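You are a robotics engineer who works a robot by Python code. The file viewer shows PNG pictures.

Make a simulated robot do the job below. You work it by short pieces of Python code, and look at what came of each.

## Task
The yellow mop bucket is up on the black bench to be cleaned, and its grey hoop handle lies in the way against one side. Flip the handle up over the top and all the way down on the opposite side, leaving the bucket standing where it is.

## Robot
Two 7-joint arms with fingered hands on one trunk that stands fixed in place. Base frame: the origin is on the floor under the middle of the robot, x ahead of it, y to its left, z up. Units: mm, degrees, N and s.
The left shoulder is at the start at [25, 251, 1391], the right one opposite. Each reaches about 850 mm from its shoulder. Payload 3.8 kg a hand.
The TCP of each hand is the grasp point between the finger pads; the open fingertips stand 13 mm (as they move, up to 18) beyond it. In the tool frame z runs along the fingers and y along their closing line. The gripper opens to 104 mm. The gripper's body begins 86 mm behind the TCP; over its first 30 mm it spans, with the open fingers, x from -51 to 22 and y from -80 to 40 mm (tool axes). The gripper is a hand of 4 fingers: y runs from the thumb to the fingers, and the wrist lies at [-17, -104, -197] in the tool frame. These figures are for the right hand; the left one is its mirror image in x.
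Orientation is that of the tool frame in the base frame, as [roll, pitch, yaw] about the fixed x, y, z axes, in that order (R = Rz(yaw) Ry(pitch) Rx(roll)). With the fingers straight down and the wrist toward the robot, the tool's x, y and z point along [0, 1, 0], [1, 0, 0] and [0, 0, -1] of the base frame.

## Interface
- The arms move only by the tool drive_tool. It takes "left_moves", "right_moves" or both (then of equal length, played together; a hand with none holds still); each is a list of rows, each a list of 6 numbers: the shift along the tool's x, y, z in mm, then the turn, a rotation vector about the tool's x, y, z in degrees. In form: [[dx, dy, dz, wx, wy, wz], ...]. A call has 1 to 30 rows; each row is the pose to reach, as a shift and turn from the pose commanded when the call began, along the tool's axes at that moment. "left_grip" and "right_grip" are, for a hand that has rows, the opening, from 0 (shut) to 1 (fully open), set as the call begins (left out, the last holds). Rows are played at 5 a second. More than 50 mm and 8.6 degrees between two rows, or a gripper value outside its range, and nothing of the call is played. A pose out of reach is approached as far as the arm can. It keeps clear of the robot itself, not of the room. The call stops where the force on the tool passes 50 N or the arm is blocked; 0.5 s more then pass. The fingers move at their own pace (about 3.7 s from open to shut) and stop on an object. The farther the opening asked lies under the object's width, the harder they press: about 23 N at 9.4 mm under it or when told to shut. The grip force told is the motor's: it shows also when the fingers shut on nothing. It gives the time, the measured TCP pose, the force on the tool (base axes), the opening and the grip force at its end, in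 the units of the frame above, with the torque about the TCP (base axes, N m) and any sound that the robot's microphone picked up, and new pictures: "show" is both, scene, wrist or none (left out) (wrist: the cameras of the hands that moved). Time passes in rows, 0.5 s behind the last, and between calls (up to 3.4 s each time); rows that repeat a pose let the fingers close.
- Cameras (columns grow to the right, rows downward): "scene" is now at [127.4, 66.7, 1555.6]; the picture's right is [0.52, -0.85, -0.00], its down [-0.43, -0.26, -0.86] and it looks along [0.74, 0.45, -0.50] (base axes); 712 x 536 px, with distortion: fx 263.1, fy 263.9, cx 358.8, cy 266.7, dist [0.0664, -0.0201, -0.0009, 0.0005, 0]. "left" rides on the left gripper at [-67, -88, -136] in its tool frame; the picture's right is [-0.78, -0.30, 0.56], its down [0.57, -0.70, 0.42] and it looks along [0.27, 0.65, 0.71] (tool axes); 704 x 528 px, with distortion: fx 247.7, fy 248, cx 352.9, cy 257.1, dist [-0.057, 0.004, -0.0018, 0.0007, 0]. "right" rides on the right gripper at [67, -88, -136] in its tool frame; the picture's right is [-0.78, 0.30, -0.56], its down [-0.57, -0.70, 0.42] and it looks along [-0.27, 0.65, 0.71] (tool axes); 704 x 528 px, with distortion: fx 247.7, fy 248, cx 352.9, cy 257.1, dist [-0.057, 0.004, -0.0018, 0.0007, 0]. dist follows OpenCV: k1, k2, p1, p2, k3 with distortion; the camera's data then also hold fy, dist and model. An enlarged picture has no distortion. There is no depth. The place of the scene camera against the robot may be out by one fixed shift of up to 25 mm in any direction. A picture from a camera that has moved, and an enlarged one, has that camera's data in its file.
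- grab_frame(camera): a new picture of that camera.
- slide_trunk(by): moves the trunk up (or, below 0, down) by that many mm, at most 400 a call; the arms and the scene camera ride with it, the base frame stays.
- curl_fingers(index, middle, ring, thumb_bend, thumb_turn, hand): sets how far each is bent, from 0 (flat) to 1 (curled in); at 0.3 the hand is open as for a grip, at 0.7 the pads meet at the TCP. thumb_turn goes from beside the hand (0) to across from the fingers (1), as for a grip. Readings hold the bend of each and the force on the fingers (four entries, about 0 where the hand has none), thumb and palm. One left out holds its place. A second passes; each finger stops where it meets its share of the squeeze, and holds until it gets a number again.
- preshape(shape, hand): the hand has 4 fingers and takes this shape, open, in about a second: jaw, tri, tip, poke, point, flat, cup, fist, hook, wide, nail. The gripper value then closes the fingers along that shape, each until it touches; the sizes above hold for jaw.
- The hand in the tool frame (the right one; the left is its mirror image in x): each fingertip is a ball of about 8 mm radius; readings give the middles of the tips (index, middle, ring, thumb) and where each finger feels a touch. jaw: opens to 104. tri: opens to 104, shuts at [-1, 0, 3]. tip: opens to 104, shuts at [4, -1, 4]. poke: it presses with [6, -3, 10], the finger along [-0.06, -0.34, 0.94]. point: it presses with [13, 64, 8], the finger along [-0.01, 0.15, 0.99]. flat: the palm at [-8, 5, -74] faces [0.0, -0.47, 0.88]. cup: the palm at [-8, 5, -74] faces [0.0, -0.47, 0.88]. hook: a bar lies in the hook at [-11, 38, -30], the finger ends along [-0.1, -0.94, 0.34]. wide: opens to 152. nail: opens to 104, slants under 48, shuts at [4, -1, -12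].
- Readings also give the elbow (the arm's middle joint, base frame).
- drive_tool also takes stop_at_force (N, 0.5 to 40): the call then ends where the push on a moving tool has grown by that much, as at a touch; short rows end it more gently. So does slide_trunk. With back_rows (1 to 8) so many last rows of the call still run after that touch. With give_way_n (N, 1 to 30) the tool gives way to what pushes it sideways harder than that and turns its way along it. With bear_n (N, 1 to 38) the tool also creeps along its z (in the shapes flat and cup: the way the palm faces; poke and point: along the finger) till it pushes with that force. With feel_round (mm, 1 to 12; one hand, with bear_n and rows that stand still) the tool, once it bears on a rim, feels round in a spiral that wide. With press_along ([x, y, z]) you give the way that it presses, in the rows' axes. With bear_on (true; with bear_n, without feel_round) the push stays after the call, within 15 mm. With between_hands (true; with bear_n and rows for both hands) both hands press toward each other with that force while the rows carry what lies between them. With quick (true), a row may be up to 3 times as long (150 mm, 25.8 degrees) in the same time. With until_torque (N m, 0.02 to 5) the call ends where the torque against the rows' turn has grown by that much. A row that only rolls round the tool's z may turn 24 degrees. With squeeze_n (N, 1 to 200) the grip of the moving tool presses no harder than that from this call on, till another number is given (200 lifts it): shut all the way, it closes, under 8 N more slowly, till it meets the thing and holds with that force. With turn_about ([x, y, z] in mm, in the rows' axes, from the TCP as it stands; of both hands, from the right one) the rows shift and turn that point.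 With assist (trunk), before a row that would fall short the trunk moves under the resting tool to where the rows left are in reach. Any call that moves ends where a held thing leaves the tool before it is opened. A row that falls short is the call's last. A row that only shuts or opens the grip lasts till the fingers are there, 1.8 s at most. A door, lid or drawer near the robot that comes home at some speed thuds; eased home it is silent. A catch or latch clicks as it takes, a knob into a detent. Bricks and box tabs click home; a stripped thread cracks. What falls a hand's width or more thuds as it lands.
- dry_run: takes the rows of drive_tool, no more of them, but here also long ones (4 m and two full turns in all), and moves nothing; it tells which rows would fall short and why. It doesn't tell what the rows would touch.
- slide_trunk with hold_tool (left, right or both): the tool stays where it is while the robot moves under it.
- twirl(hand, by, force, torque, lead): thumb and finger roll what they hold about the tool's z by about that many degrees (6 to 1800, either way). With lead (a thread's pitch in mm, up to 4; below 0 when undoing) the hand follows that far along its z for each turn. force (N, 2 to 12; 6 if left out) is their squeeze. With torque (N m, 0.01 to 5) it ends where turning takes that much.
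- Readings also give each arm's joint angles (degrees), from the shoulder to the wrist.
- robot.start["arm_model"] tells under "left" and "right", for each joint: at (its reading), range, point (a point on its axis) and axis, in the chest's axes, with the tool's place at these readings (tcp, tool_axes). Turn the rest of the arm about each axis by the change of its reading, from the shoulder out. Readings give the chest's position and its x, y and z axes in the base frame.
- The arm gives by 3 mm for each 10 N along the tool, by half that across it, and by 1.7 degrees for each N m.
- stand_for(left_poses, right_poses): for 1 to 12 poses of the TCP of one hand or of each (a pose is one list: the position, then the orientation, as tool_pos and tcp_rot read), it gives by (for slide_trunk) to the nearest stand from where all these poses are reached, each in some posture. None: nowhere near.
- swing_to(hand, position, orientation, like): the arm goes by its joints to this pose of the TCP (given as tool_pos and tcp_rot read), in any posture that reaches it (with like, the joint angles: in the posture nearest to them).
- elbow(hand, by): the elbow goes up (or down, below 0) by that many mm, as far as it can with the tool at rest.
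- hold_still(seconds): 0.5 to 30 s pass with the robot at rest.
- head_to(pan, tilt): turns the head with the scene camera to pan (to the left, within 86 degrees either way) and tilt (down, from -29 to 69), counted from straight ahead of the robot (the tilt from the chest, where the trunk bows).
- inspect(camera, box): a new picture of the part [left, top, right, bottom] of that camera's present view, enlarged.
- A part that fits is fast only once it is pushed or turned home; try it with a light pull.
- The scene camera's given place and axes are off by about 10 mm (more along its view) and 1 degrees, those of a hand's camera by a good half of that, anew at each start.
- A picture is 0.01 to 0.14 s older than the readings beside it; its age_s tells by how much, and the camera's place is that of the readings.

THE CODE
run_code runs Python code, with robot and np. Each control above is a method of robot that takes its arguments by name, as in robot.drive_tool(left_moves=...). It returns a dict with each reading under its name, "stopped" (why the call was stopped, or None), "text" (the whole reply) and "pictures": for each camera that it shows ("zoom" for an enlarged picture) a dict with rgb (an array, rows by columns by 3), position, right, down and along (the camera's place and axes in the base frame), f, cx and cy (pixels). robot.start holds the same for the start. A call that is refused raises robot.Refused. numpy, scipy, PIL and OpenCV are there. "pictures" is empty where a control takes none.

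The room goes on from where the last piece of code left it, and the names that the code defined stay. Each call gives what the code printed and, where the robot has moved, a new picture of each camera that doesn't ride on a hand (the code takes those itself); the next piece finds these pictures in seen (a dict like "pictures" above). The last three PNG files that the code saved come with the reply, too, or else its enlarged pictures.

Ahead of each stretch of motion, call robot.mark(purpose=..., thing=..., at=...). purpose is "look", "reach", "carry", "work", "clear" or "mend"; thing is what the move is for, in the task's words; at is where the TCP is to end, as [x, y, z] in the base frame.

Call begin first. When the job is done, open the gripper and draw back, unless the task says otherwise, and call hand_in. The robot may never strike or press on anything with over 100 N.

Request:
begin()

```text
The code runs in /workdir/runs/start0.
time: 0.0
left_tool_pos: [448.4, 390.9, 1427.3]
left_tcp_rot: [-179.9, 0.2, 89.9]
left_contact_force: [0.7, 0.0, 0.8]
left_wrist_torque: [-0.01, -0.01, -0.01]
left_width: 103.7
left_grip_force: 0.0
left_shape: jaw
left_bend: [0.3, 0.3, 0.3, 0.3, 0.98]
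left_finger forces: [0.0, 0.0, 0.0, 0.0, 0.1, 0.0]
left_fingertips: [[-12.4, 58.8, 3.0], [10.8, 59.1, 4.3], [35.4, 59.3, 0.0], [-0.7, -59.9, 1.0]]
left_joint angles: [-9.0, 117.8, 33.6, 106.0, 104.2, -69.5, 31.7]
left_elbow: [76.4, 528.3, 1551.6]
right_tool_pos: [432.2, -23.0, 1431.8]
right_tcp_rot: [-179.9, 0.0, 90.0]
right_contact_force: [-0.1, -0.8, -0.4]
right_wrist_torque: [0.0, 0.03, 0.02]
right_width: 103.8
right_grip_force: 0.1
right_shape: jaw
right_bend: [0.3, 0.3, 0.3, 0.3, 0.98]
right_finger forces: [0.1, 0.0, 0.0, 0.1, 0.1, 0.0]
right_fingertips: [[11.9, 59.3, 2.8], [-11.4, 60.0, 3.6], [-34.8, 59.4, 0.1], [0.4, -59.8, 0.7]]
right_joint angles: [124.7, 19.8, -84.4, 102.3, -91.9, 95.1, -97.7]
right_elbow: [283.7, -332.3, 1567.9]
trunk travel left (down, up): [-542.0, 215.0]
chest position: [9.6, 0.4, 1391.0]
chest axes: [[0.9999, 0.0, -0.0161], [0.0, 1.0, -0.0011], [0.0161, 0.0011, 0.9999]]
head pan, tilt: [31.2, 30.1]
at 0 s; pictures: scene
```

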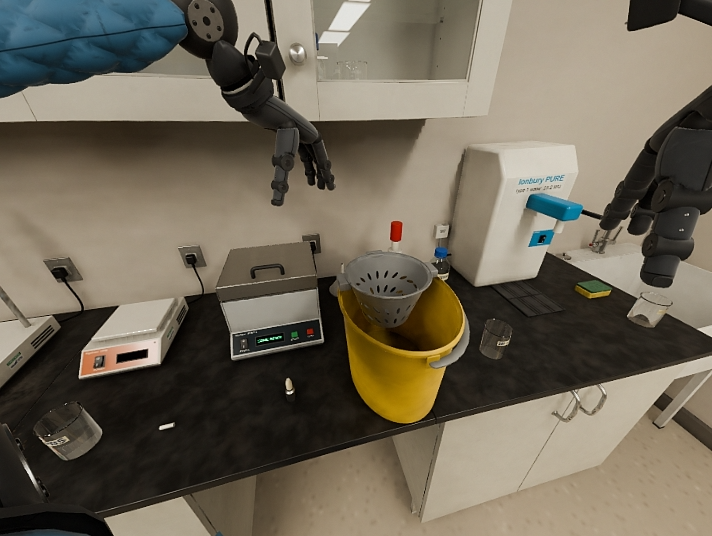

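```python
from PIL import Image
print(robot.start.keys())
p=robot.start['pictures']['scene']
print({k:v for k,v in p.items() if k!='rgb'})
r=robot.inspect(camera='scene',box=[310,230,490,430])
z0=r['pictures']['zoom']
print({k:v for k,v in z0.items() if k!='rgb'}, z0['rgb'].shape)
print(robot.start['arm_model'])
```

```text
dict_keys(['stopped', 'text', 'time', 'left_tool_pos', 'left_tcp_rot', 'left_contact_force', 'left_wrist_torque', 'left_width', 'left_grip_force', 'left_shape', 'left_bend', 'left_finger forces', 'left_fingertips', 'left_joint angles', 'left_elbow', 'right_tool_pos', 'right_tcp_rot', 'right_contact_force', 'right_wrist_torque', 'right_width', 'right_grip_force', 'right_shape', 'right_bend', 'right_finger forces', 'right_fingertips', 'right_joint angles', 'right_elbow', 'trunk travel left (down, up)', 'chest position', 'chest axes', 'head pan, tilt', 'pictures', 'arm_model'])
{'position': array([ 127.4,   66.7, 1555.6]), 'right': array([ 5.186e-01, -8.550e-01, -3.000e-04]), 'down': array([-0.4304, -0.2608, -0.8641]), 'along': array([ 0.7388,  0.4483, -0.5032]), 'f': 263.1, 'cx': 358.8, 'cy': 266.7, 'fy': 263.9, 'dist': array([ 0.0664, -0.0201, -0.0009,  0.0005,  0.    ]), 'model': 'radial', 'age_s': 0.036}
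{'position': array([ 127.4,   66.7, 1555.6]), 'right': array([ 5.186e-01, -8.550e-01, -3.000e-04]), 'down': array([-0.4304, -0.2608, -0.8641]), 'along': array([ 0.7388,  0.4483, -0.5032]), 'f': 723.5, 'cx': 245.3, 'cy': 100.3, 'age_s': 0.036} (539, 712, 3)
{'left': {'at': [-8.98, 117.76, 33.64, 105.96, 104.24, -69.54, 31.68], 'range': [[-66.0, 170.0], [-23.0, 147.0], [-147.0, 147.0], [2.0, 144.0], [-164.0, 164.0], [-115.0, 115.0], [-172.0, 172.0]], 'point': [[16.7, 180.1, 1.0], [16.7, 249.1, 1.1], [23.6, 334.6, 45.7], [66.3, 526.6, 160.3], [156.0, 502.8, 196.9], [326.7, 403.3, 240.5], [360.6, 403.4, 197.2]], 'axis': [[0.0, -1.0, -0.0011], [0.9881, 0.0002, -0.1537], [-0.0715, -0.8844, -0.4612], [0.4341, 0.3887, -0.8127], [-0.8437, 0.4916, -0.2156], [-0.4128, -0.8509, -0.3249], [-0.6164, -0.0015, 0.7874]], 'slides': [False, False, False, False, False, False, False], 'tcp': [434.8, 386.8, 45.9], 'tool_axes': [[-0.0009, 1.0, 0.0013], [0.9998, 0.0009, 0.0184], [0.0184, 0.0013, -0.9998]]}, 'right': {'at': [124.72, 19.78, -84.37, 102.32, -91.92, 95.08, -97.68], 'range': [[-66.0, 170.0], [-23.0, 147.0], [-147.0, 147.0], [2.0, 144.0], [-164.0, 164.0], [-115.0, 115.0], [-172.0, 172.0]], 'point': [[16.7, -183.2, 0.6], [16.7, -252.2, 0.5], [91.4, -285.0, 52.5], [272.1, -333.8, 181.9], [300.7, -243.7, 213.7], [310.9, -44.0, 244.7], [344.7, -44.0, 201.4]], 'axis': [[0.0, -1.0, -0.0011], [0.5715, 0.0009, -0.8206], [0.7722, -0.339, 0.5374], [-0.596, -0.0932, 0.7976], [0.0505, 0.9869, 0.1531], [-0.781, 0.1346, -0.6099], [0.6156, 0.001, -0.788]], 'slides': [False, False, False, False, False, False, False], 'tcp': [418.7, -27.0, 50.0], 'tool_axes': [[0.0002, 1.0, 0.0014], [0.9998, -0.0002, 0.0174], [0.0174, 0.0014, -0.9998]]}}
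at 0 s; pictures: 002_zoom.png
```

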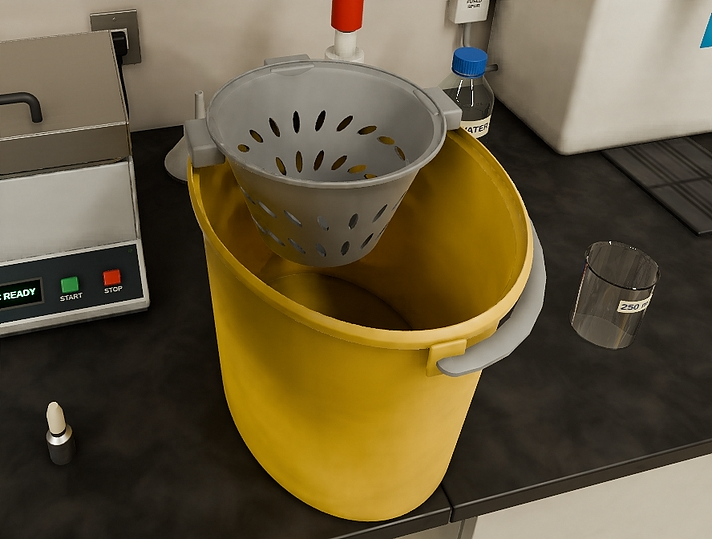

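```python
L0=robot.grab_frame(camera='left')['pictures']['left']
R0=robot.grab_frame(camera='right')['pictures']['right']
S0=robot.start['pictures']['scene']
for n,p in (('L0',L0),('R0',R0)):
    print({k:v for k,v in p.items() if k!='rgb'})
    Image.fromarray(p['rgb']).save(n+'.png')
z1=robot.inspect(camera='scene',box=[410,290,490,380])['pictures']['zoom']
Image.fromarray(z1['rgb']).save('z1.png')
```

```text
{'position': array([ 357.6,  323.8, 1564. ]), 'right': array([-0.295 , -0.7764, -0.5569]), 'down': array([-0.7016,  0.5717, -0.4253]), 'along': array([ 0.6486,  0.2653, -0.7134]), 'f': 247.7, 'cx': 352.9, 'cy': 257.1, 'fy': 248.0, 'dist': array([-0.057 ,  0.004 , -0.0018,  0.0007,  0.    ]), 'model': 'radial', 'age_s': 0.014}
{'position': array([ 343.5,   44. , 1567.7]), 'right': array([ 0.2962, -0.7762,  0.5565]), 'down': array([-0.702 , -0.5719, -0.4242]), 'along': array([ 0.6476, -0.2651, -0.7143]), 'f': 247.7, 'cx': 352.9, 'cy': 257.1, 'fy': 248.0, 'dist': array([-0.057 ,  0.004 , -0.0018,  0.0007,  0.    ]), 'model': 'radial', 'age_s': 0.04}
at 0 s; pictures: L0.png, R0.png, z1.png
```

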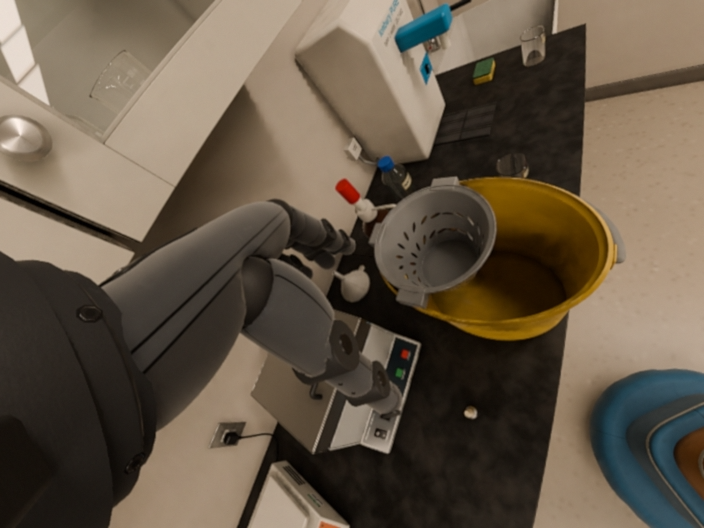

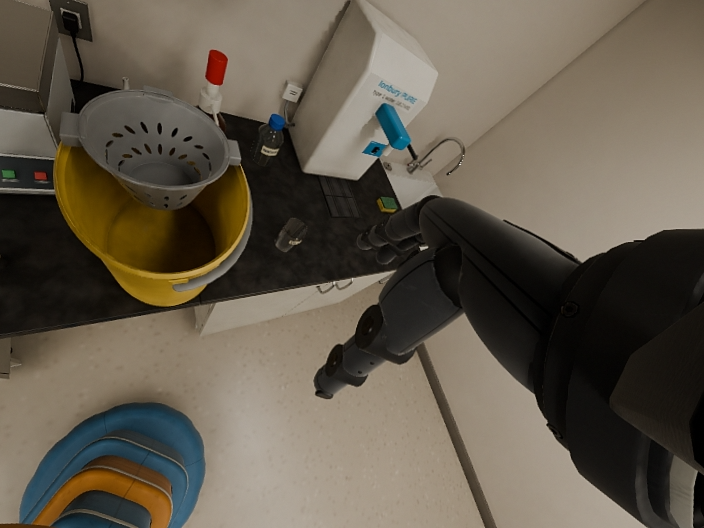

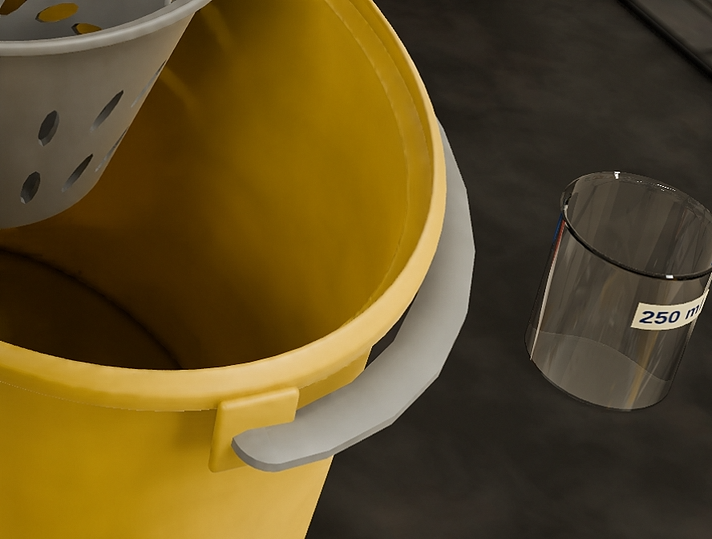

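```python
zR=robot.inspect(camera='right',box=[20,70,300,320])['pictures']['zoom']
zL=robot.inspect(camera='left',box=[355,150,645,360])['pictures']['zoom']
zR2=robot.inspect(camera='right',box=[150,170,290,310])['pictures']['zoom']
for n,p in (('zR',zR),('zL',zL),('zR2',zR2)):
    print({k:v for k,v in p.items() if k!='rgb'},p['rgb'].shape)
    Image.fromarray(p['rgb']).save(n+'.png')
```

```text
{'position': array([ 343.5,   44. , 1567.7]), 'right': array([ 0.2962, -0.7762,  0.5565]), 'down': array([-0.702 , -0.5719, -0.4242]), 'along': array([ 0.6476, -0.2651, -0.7143]), 'f': 451.0, 'cx': 753.7, 'cy': 392.9, 'age_s': 0.04} (525, 704, 3)
{'position': array([ 357.6,  323.8, 1564. ]), 'right': array([-0.295 , -0.7764, -0.5569]), 'down': array([-0.7016,  0.5717, -0.4253]), 'along': array([ 0.6486,  0.2653, -0.7134]), 'f': 545.1, 'cx': -4.7, 'cy': 264.8, 'age_s': 0.014} (525, 704, 3)
{'position': array([ 343.5,   44. , 1567.7]), 'right': array([ 0.2962, -0.7762,  0.5565]), 'down': array([-0.702 , -0.5719, -0.4242]), 'along': array([ 0.6476, -0.2651, -0.7143]), 'f': 887.9, 'cx': 846.8, 'cy': 325.3, 'age_s': 0.04} (525, 704, 3)
at 0 s; pictures: zR.png, zL.png, zR2.png
```

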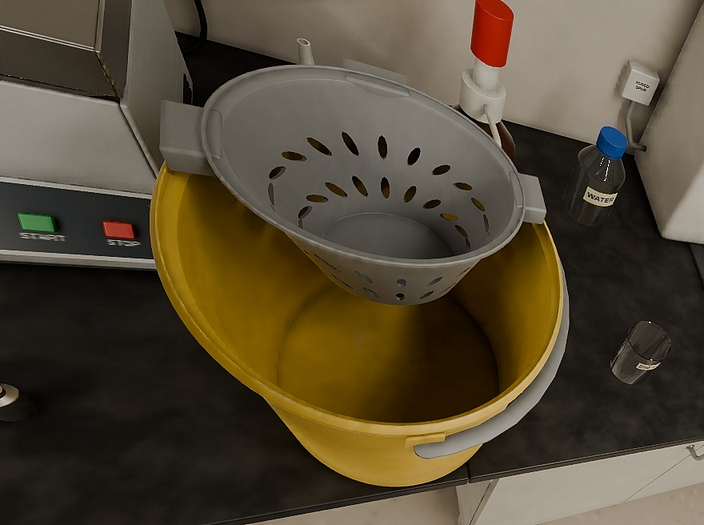

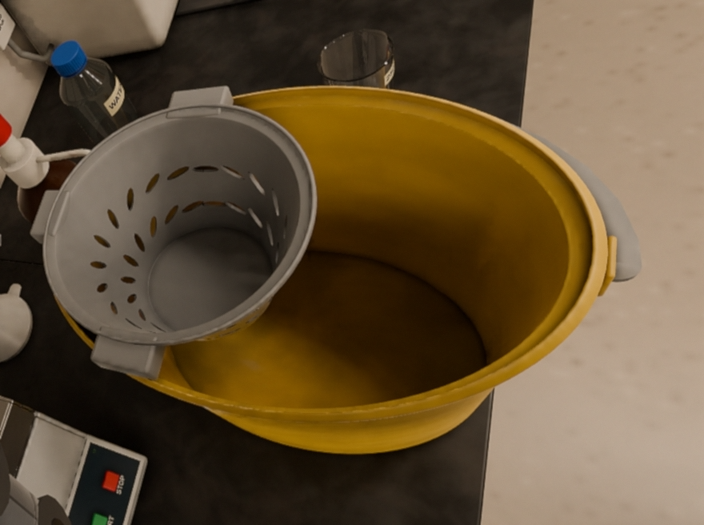

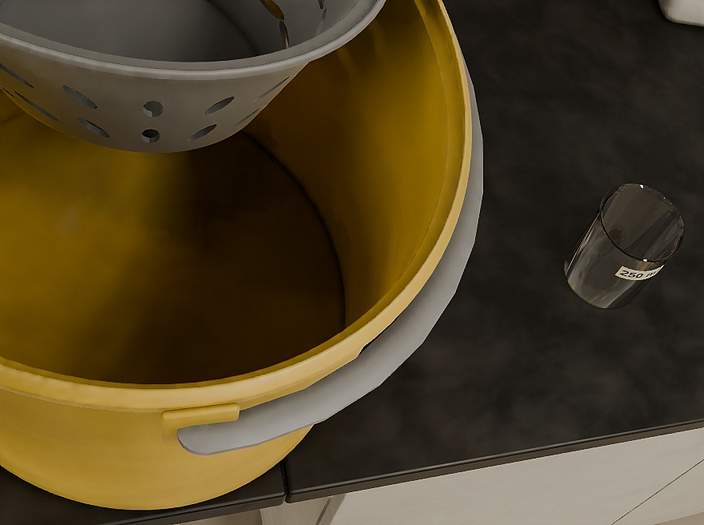

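```python
import cv2
from scipy.spatial.transform import Rotation as Rot
from scipy.optimize import least_squares
np.set_printoptions(precision=1,suppress=True,linewidth=150)
def ray(p,uv):
    u,v=uv
    if 'dist' in p:
        K=np.array([[p['f'],0,p['cx']],[0,p['fy'],p['cy']],[0,0,1]])
        x,y=cv2.undistortPoints(np.array([[[u,v]]],float),K,np.array(p['dist']))[0,0]
    else:
        x,y=(u-p['cx'])/p['f'],(v-p['cy'])/p['f']
    d=x*p['right']+y*p['down']+p['along']
    return np.array(p['position'],float),d/np.linalg.norm(d)
def proj(p,X):
    X=np.atleast_2d(X)-p['position']
    c=np.stack([X@p['right'],X@p['down'],X@p['along']],1)
    if 'dist' in p:
        K=np.array([[p['f'],0,p['cx']],[0,p['fy'],p['cy']],[0,0,1]])
        return cv2.projectPoints(c,np.zeros(3),np.zeros(3),K,np.array(p['dist']))[0][:,0]
    return np.stack([p['f']*c[:,0]/c[:,2]+p['cx'],p['f']*c[:,1]/c[:,2]+p['cy']],1)
def tri(obs):
    A=np.zeros((3,3));b=np.zeros(3);rs=[]
    for p,uv in obs:
        o,d=ray(p,uv);M=np.eye(3)-np.outer(d,d);A+=M;b+=M@o;rs.append((o,M))
    X=np.linalg.solve(A,b)
    return X,np.array([np.linalg.norm(M@(X-o)) for o,M in rs])
def atz(p,uv,z):
    o,d=ray(p,uv);return o+d*(z-o[2])/d[2]
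pts={'padL':[(z1,(219,402)),(zR2,(163,413)),(zL,(613,279))],
'padR':[(z1,(297,389)),(zR2,(239,404)),(zL,(616,237))],
'cap':[(z0,(470,55)),(zR,(613,135)),(zL,(66,53))],
'red':[(z0,(112,275)),(zR,(118,228)),(zL,(110,480))],
'tabL1':[(z0,(185,121)),(zR,(162,101)),(zL,(92,361))],
'tabL2':[(z0,(192,150)),(zR,(160,148)),(zL,(150,376))],
'tabR2':[(z0,(461,110)),(zR,(545,209)),(zL,(227,86))],
'tabR1':[(z0,(440,87)),(zR,(537,177)),(zL,(174,91))],
'seam':[(z0,(452,508)),(zR,(468,476))],
'funnel':[(z0,(199,93)),(zR,(303,41)),(zL,(15,287))],
}
for k,o in pts.items(): print(k,*tri(o))
```

```text
padL [ 455.9  139.  1177.5] [13.7  5.  17.8]
padR [ 472.6  121.3 1177.9] [13.5  4.  17.1]
cap [1048.5  271.1 1093.8] [14.8  3.4 14.9]
red [552.8 506.9 979. ] [10.   8.2 16.4]
tabL1 [ 566.8  407.7 1200.1] [13.6  8.6 17.6]
tabL2 [ 533.5  375.7 1200.1] [12.4  8.6 17.7]
tabR2 [ 711.9  198.8 1200.5] [14.9  4.  15.1]
tabR1 [ 746.9  230.1 1198.4] [15.6  4.8 14.7]
seam [520.3 105.2 953.3] [3.8 3.8]
funnel [ 720.3  474.4 1144.7] [12.1 23.2 17.5]
at 0 s; pictures: none, as the robot has not moved
```

```python
for k,o in pts.items():
    if len(o)==3: print(k,'RL',*tri(o[1:]),'SL',*tri([o[0],o[2]]),'SR',*tri(o[:2]))
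zh1=robot.inspect(camera='scene',box=[240,110,370,215])['pictures']['zoom']
zh2=robot.inspect(camera='scene',box=[570,170,712,300])['pictures']['zoom']
Image.fromarray(zh1['rgb']).save('zh1.png');Image.fromarray(zh2['rgb']).save('zh2.png')
st=robot.start
def pose(r,h): return np.array(r[h+'_tool_pos'],float),Rot.from_euler('xyz',r[h+'_tcp_rot'],degrees=True).as_matrix()
from PIL import ImageDraw
def draw(p,Xs,name,rad=3,col='red',lines=None,scale=1):
    im=Image.fromarray(p['rgb']).copy()
    if scale!=1: im=im.resize((int(im.width*scale),int(im.height*scale)),Image.LANCZOS)
    d=ImageDraw.Draw(im)
    if Xs is not None:
        for u,v in (proj(p,np.array(Xs))+.5)*scale-.5: d.ellipse([u-rad,v-rad,u+rad,v+rad],outline=col)
    for c,l in (lines or []):
        d.line([tuple(q) for q in (proj(p,np.array(l))+.5)*scale-.5],fill=c)
    im.save(name)
for h,z,n in (('left',zh1,'zh1.png'),('right',zh2,'zh2.png')):
    P,R=pose(st,h);T=P+np.array(st[h+'_fingertips'])@R.T
    print(T,proj(z,T));draw(z,T,n)
```

```text
padL RL [ 456.2  140.7 1154.7] [9. 9.] SL [ 451.5  142.1 1183.4] [15.5 15.5] SR [ 452.4  130.  1199.2] [0.1 0.1]
padR RL [ 473.4  122.6 1156.7] [8.5 8.5] SL [ 468.6  123.9 1182.4] [15.1 15.1] SR [ 467.5  113.2 1200.3] [0.7 0.7]
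cap RL [1072.3  277.1 1069. ] [5.9 5.9] SL [1038.6  271.9 1100.5] [14.6 14.6] SR [ 971.9  245.9 1145.1] [2.5 2.5]
red RL [561.  528.4 939.6] [9.5 9.5] SL [541.4 500.6 998.3] [12.2 12.2] SR [552.7 492.4 992.3] [3.1 3.1]
tabL1 RL [ 578.4  426.2 1166.8] [8.2 8.2] SL [ 553.6  403.7 1216.4] [14.3 14.3] SR [ 558.   385.7 1219.4] [5.2 5.2]
tabL2 RL [ 540.9  389.6 1171.3] [9.6 9.6] SL [ 521.6  373.2 1214.9] [13.8 13.8] SR [ 530.4  359.6 1214.8] [4.5 4.5]
tabR2 RL [ 723.6  202.2 1178.5] [5.7 5.7] SL [ 706.7  200.8 1205.8] [14.8 14.8] SR [ 673.6  181.6 1237.7] [2.2 2.2]
tabR1 RL [ 760.9  235.1 1175.1] [4.6 4.6] SL [ 741.8  231.8 1204.1] [14.8 14.8] SR [ 700.   208.2 1239.2] [2.9 2.9]
funnel RL [ 726.7  471.6 1139.7] [19.6 19.6] SL [ 676.7  459.2 1172.1] [1.1 1.1] SR [ 828.2  562.8 1064.5] [4.3 4.3]
[[ 507.2  378.4 1424.2]
 [ 507.5  401.6 1422.9]
 [ 507.8  426.2 1427.1]
 [ 388.5  390.3 1426.4]] [[437.2 431.9]
 [386.9 426.5]
 [334.1 405.4]
 [149.1 513.1]]
[[ 491.5  -11.1 1428.9]
 [ 492.2  -34.4 1428.1]
 [ 491.6  -57.8 1431.6]
 [ 372.4  -22.6 1431.2]] [[169.5 296.8]
 [281.5 318.9]
 [412.5 328.9]
 [330.7 540.6]]
at 0 s; pictures: zh1.png, zh2.png
```

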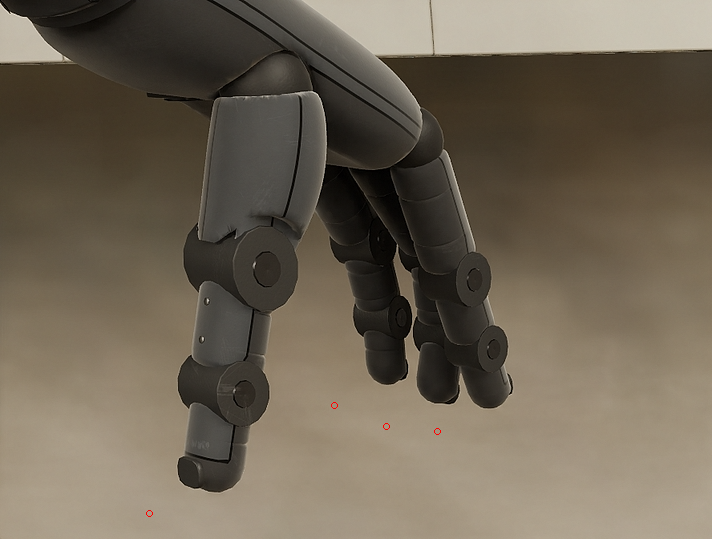

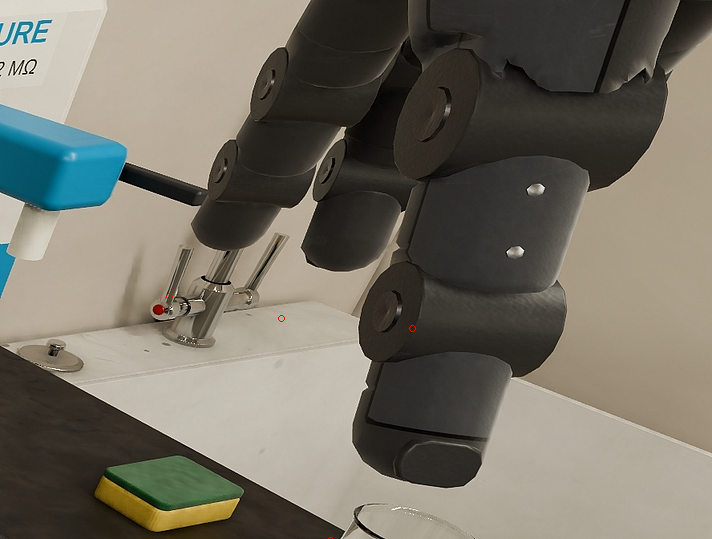

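```python
zfl=robot.inspect(camera='left',box=[250,200,450,440])['pictures']['zoom']
zfr=robot.inspect(camera='right',box=[280,200,460,410])['pictures']['zoom']
for h,z,n in (('left',zfl,'zfl.png'),('right',zfr,'zfr.png')):
    P,R=pose(st,h);T=P+np.array(st[h+'_fingertips'])@R.T
    print(proj(z,T));draw(z,T,n,scale=1.5)
```

```text
[[337.5  86. ]
 [296.9 119.7]
 [247.5 148.1]
 [419.8 408.4]]
[[335.6 101. ]
 [384.2 138.8]
 [437.5 172.5]
 [238.1 479.8]]
at 0 s; pictures: zfl.png, zfr.png
```

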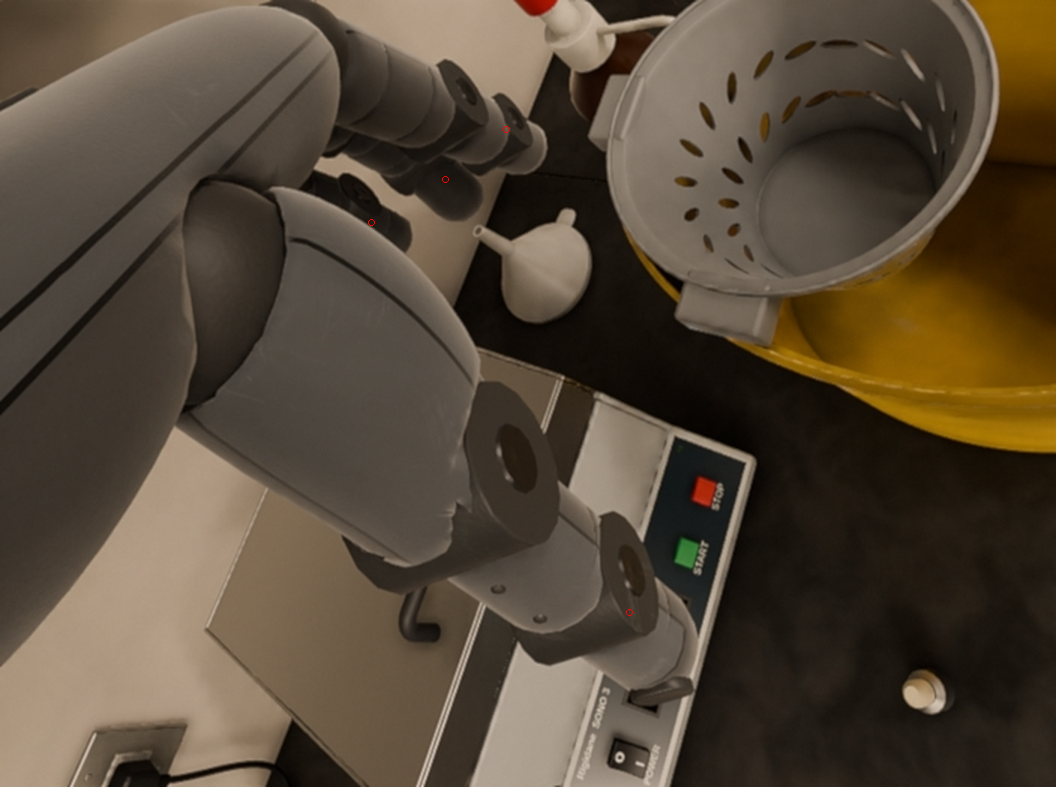

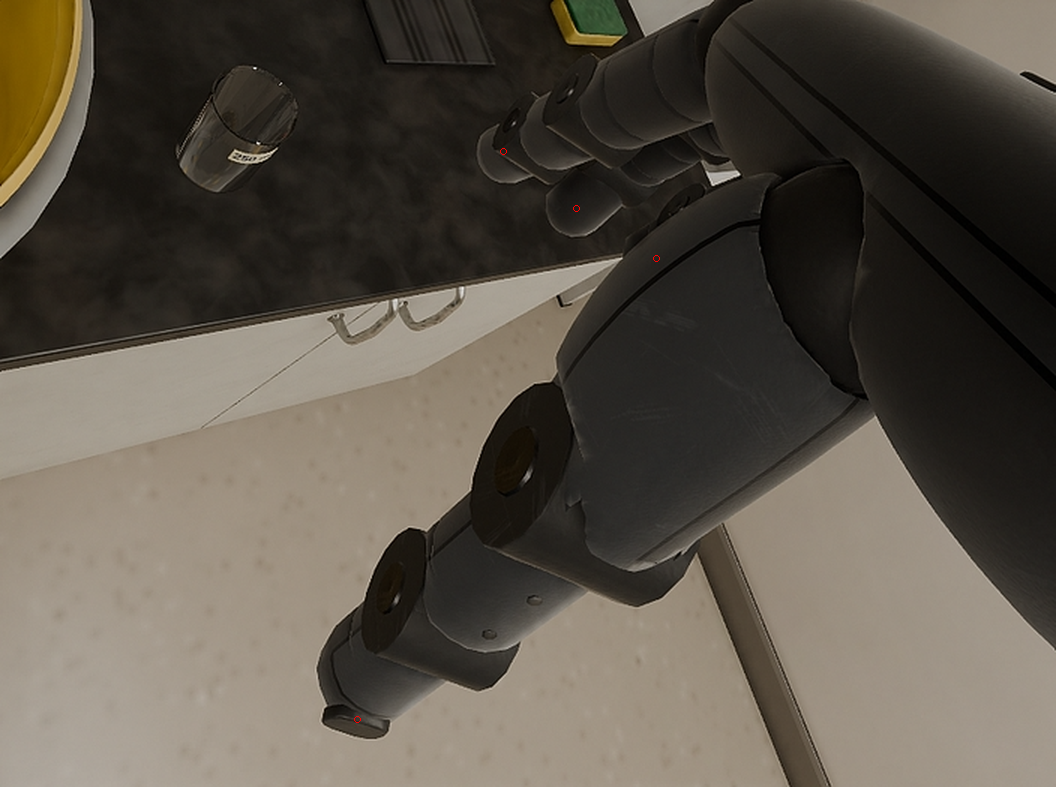

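```python
aS=robot.inspect(camera='scene',box=[420,190,630,330])['pictures']['zoom']
aL=robot.inspect(camera='left',box=[330,0,600,190])['pictures']['zoom']
aR=robot.inspect(camera='right',box=[250,70,430,230])['pictures']['zoom']
for n,p in (('aS',aS),('aL',aL),('aR',aR)): draw(p,None,n+'.png',scale=2)
```

```text
at 0 s; pictures: aS.png, aL.png, aR.png
```

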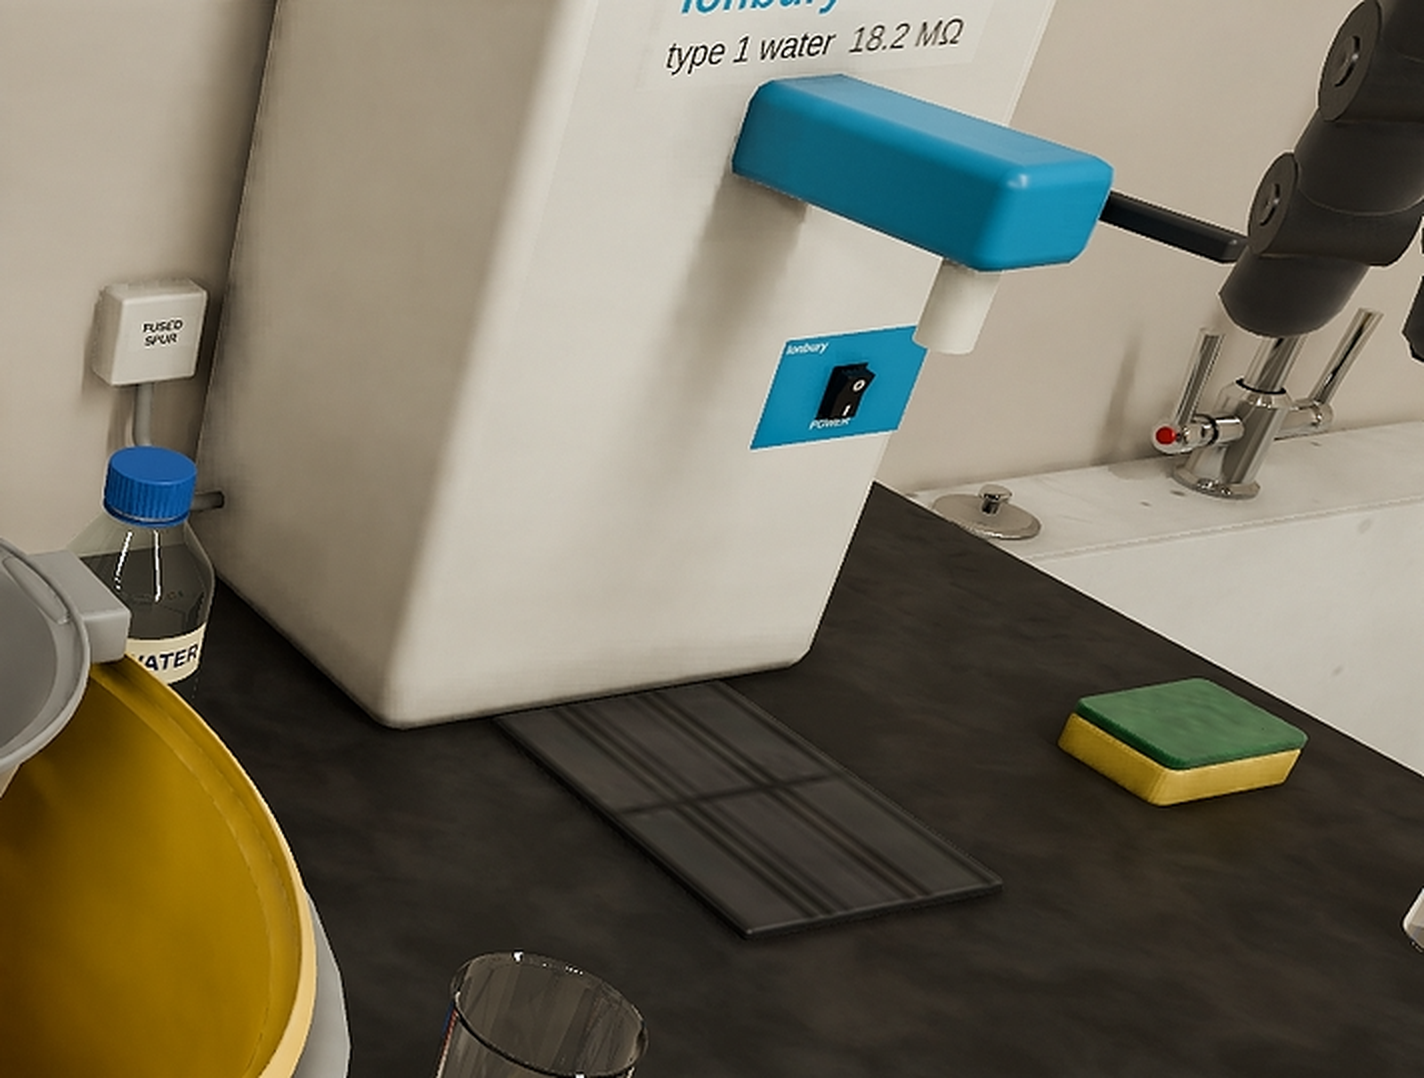

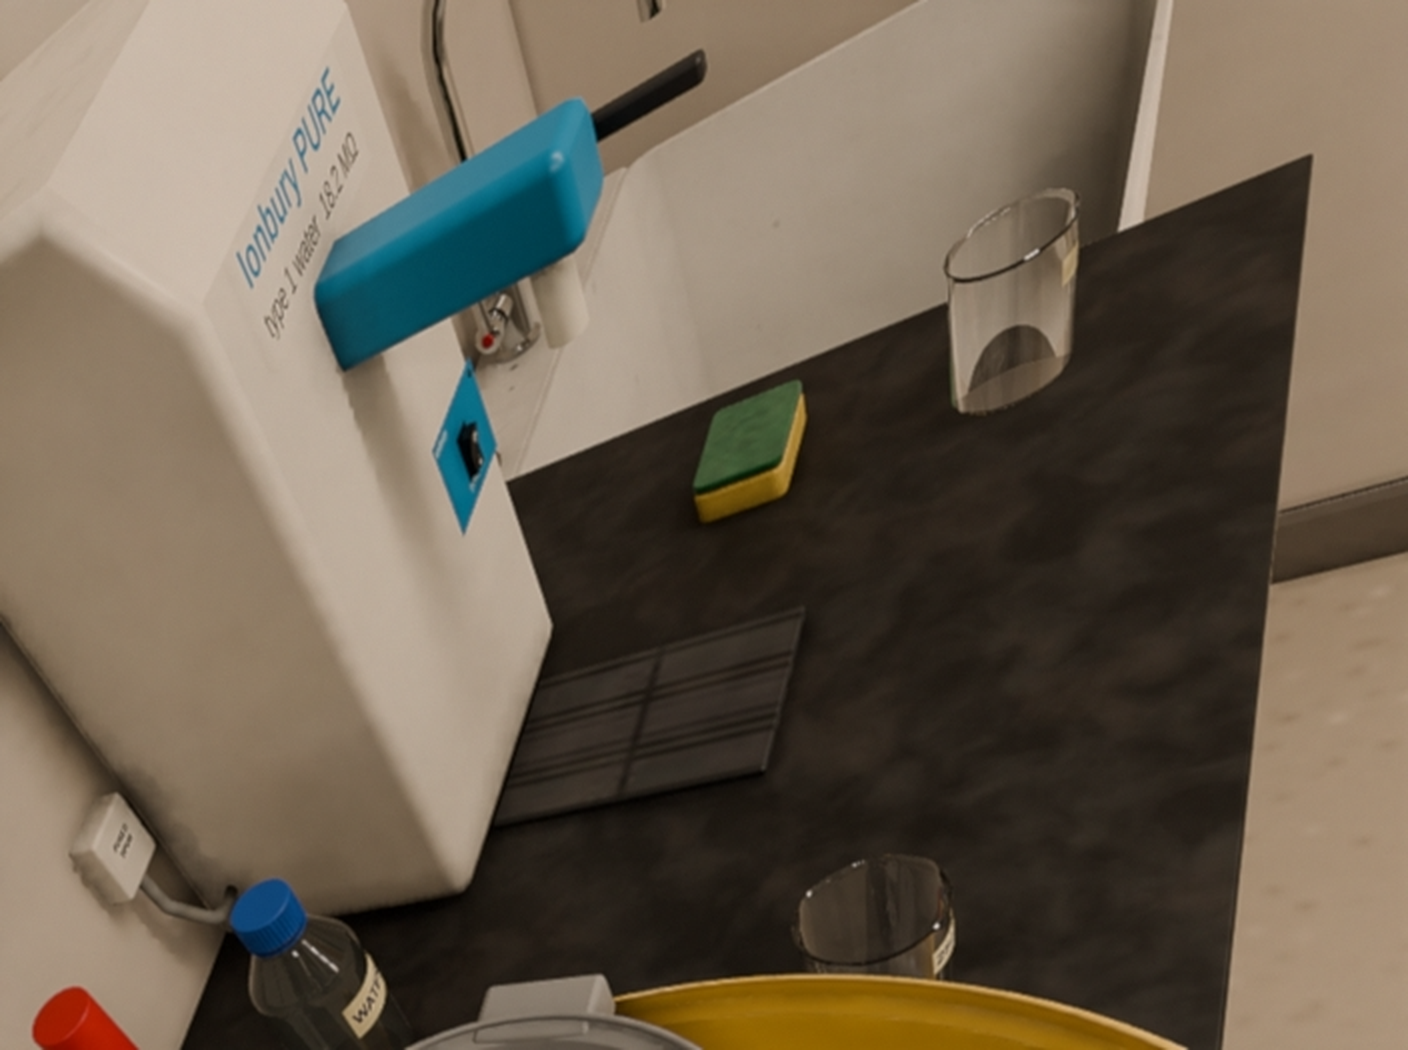

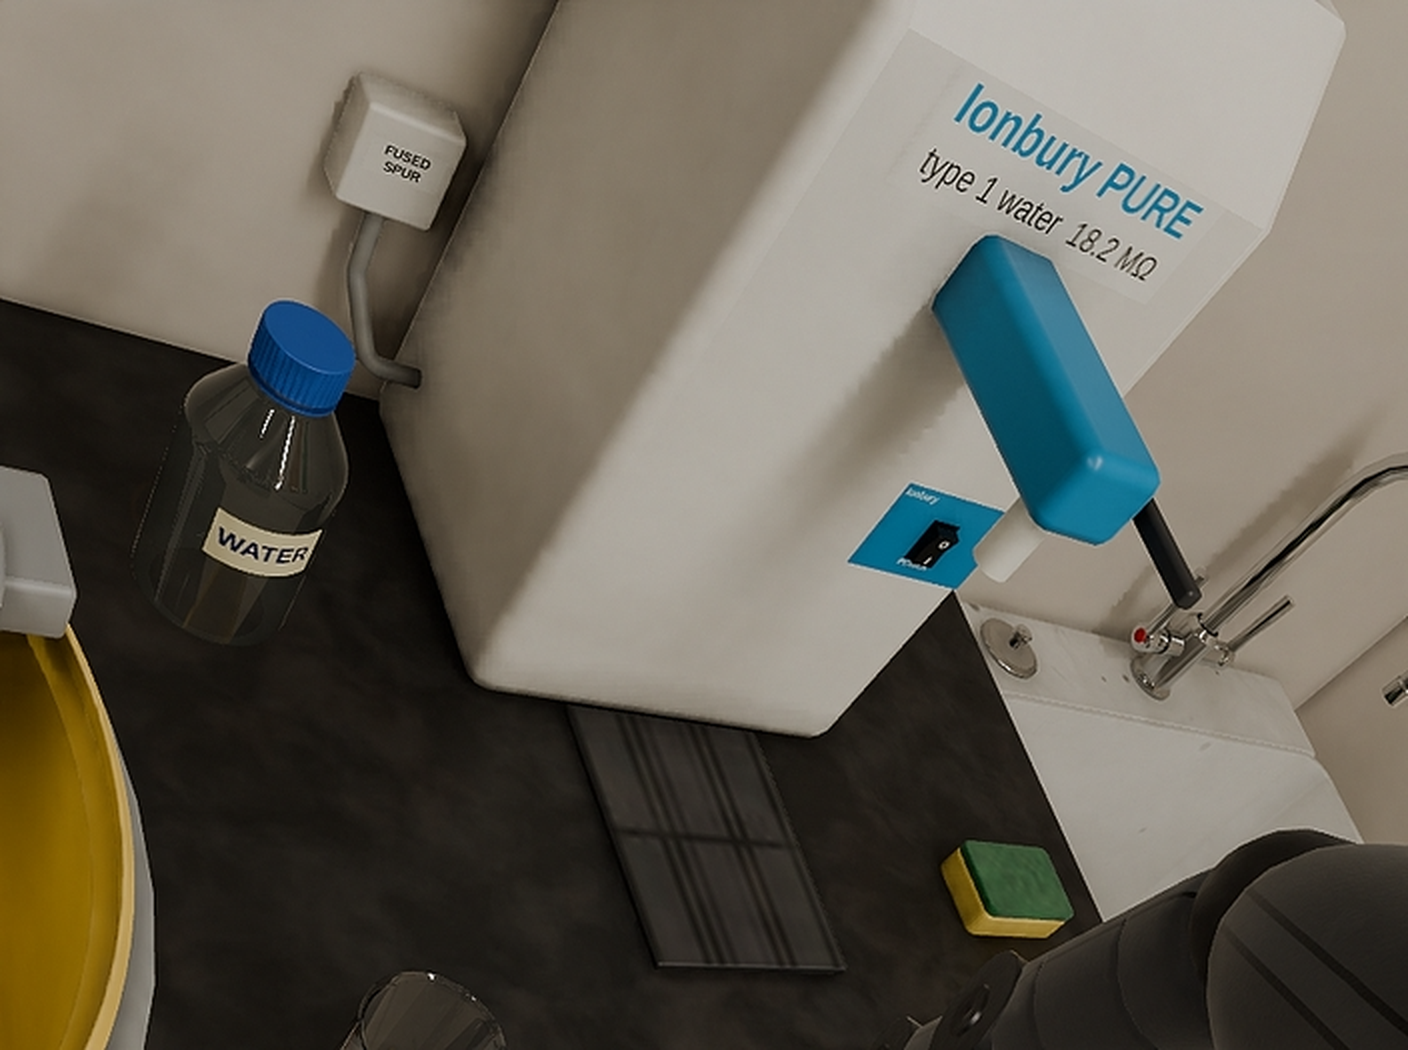

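```python
bS=robot.inspect(camera='scene',box=[205,230,385,410])['pictures']['zoom']
bL=robot.inspect(camera='left',box=[290,280,500,470])['pictures']['zoom']
bR=robot.inspect(camera='right',box=[0,70,150,220])['pictures']['zoom']
for n,p in (('bS',bS),('bL',bL),('bR',bR)): draw(p,None,n+'.png',scale=2)
```

```text
at 0 s; pictures: bS.png, bL.png, bR.png
```

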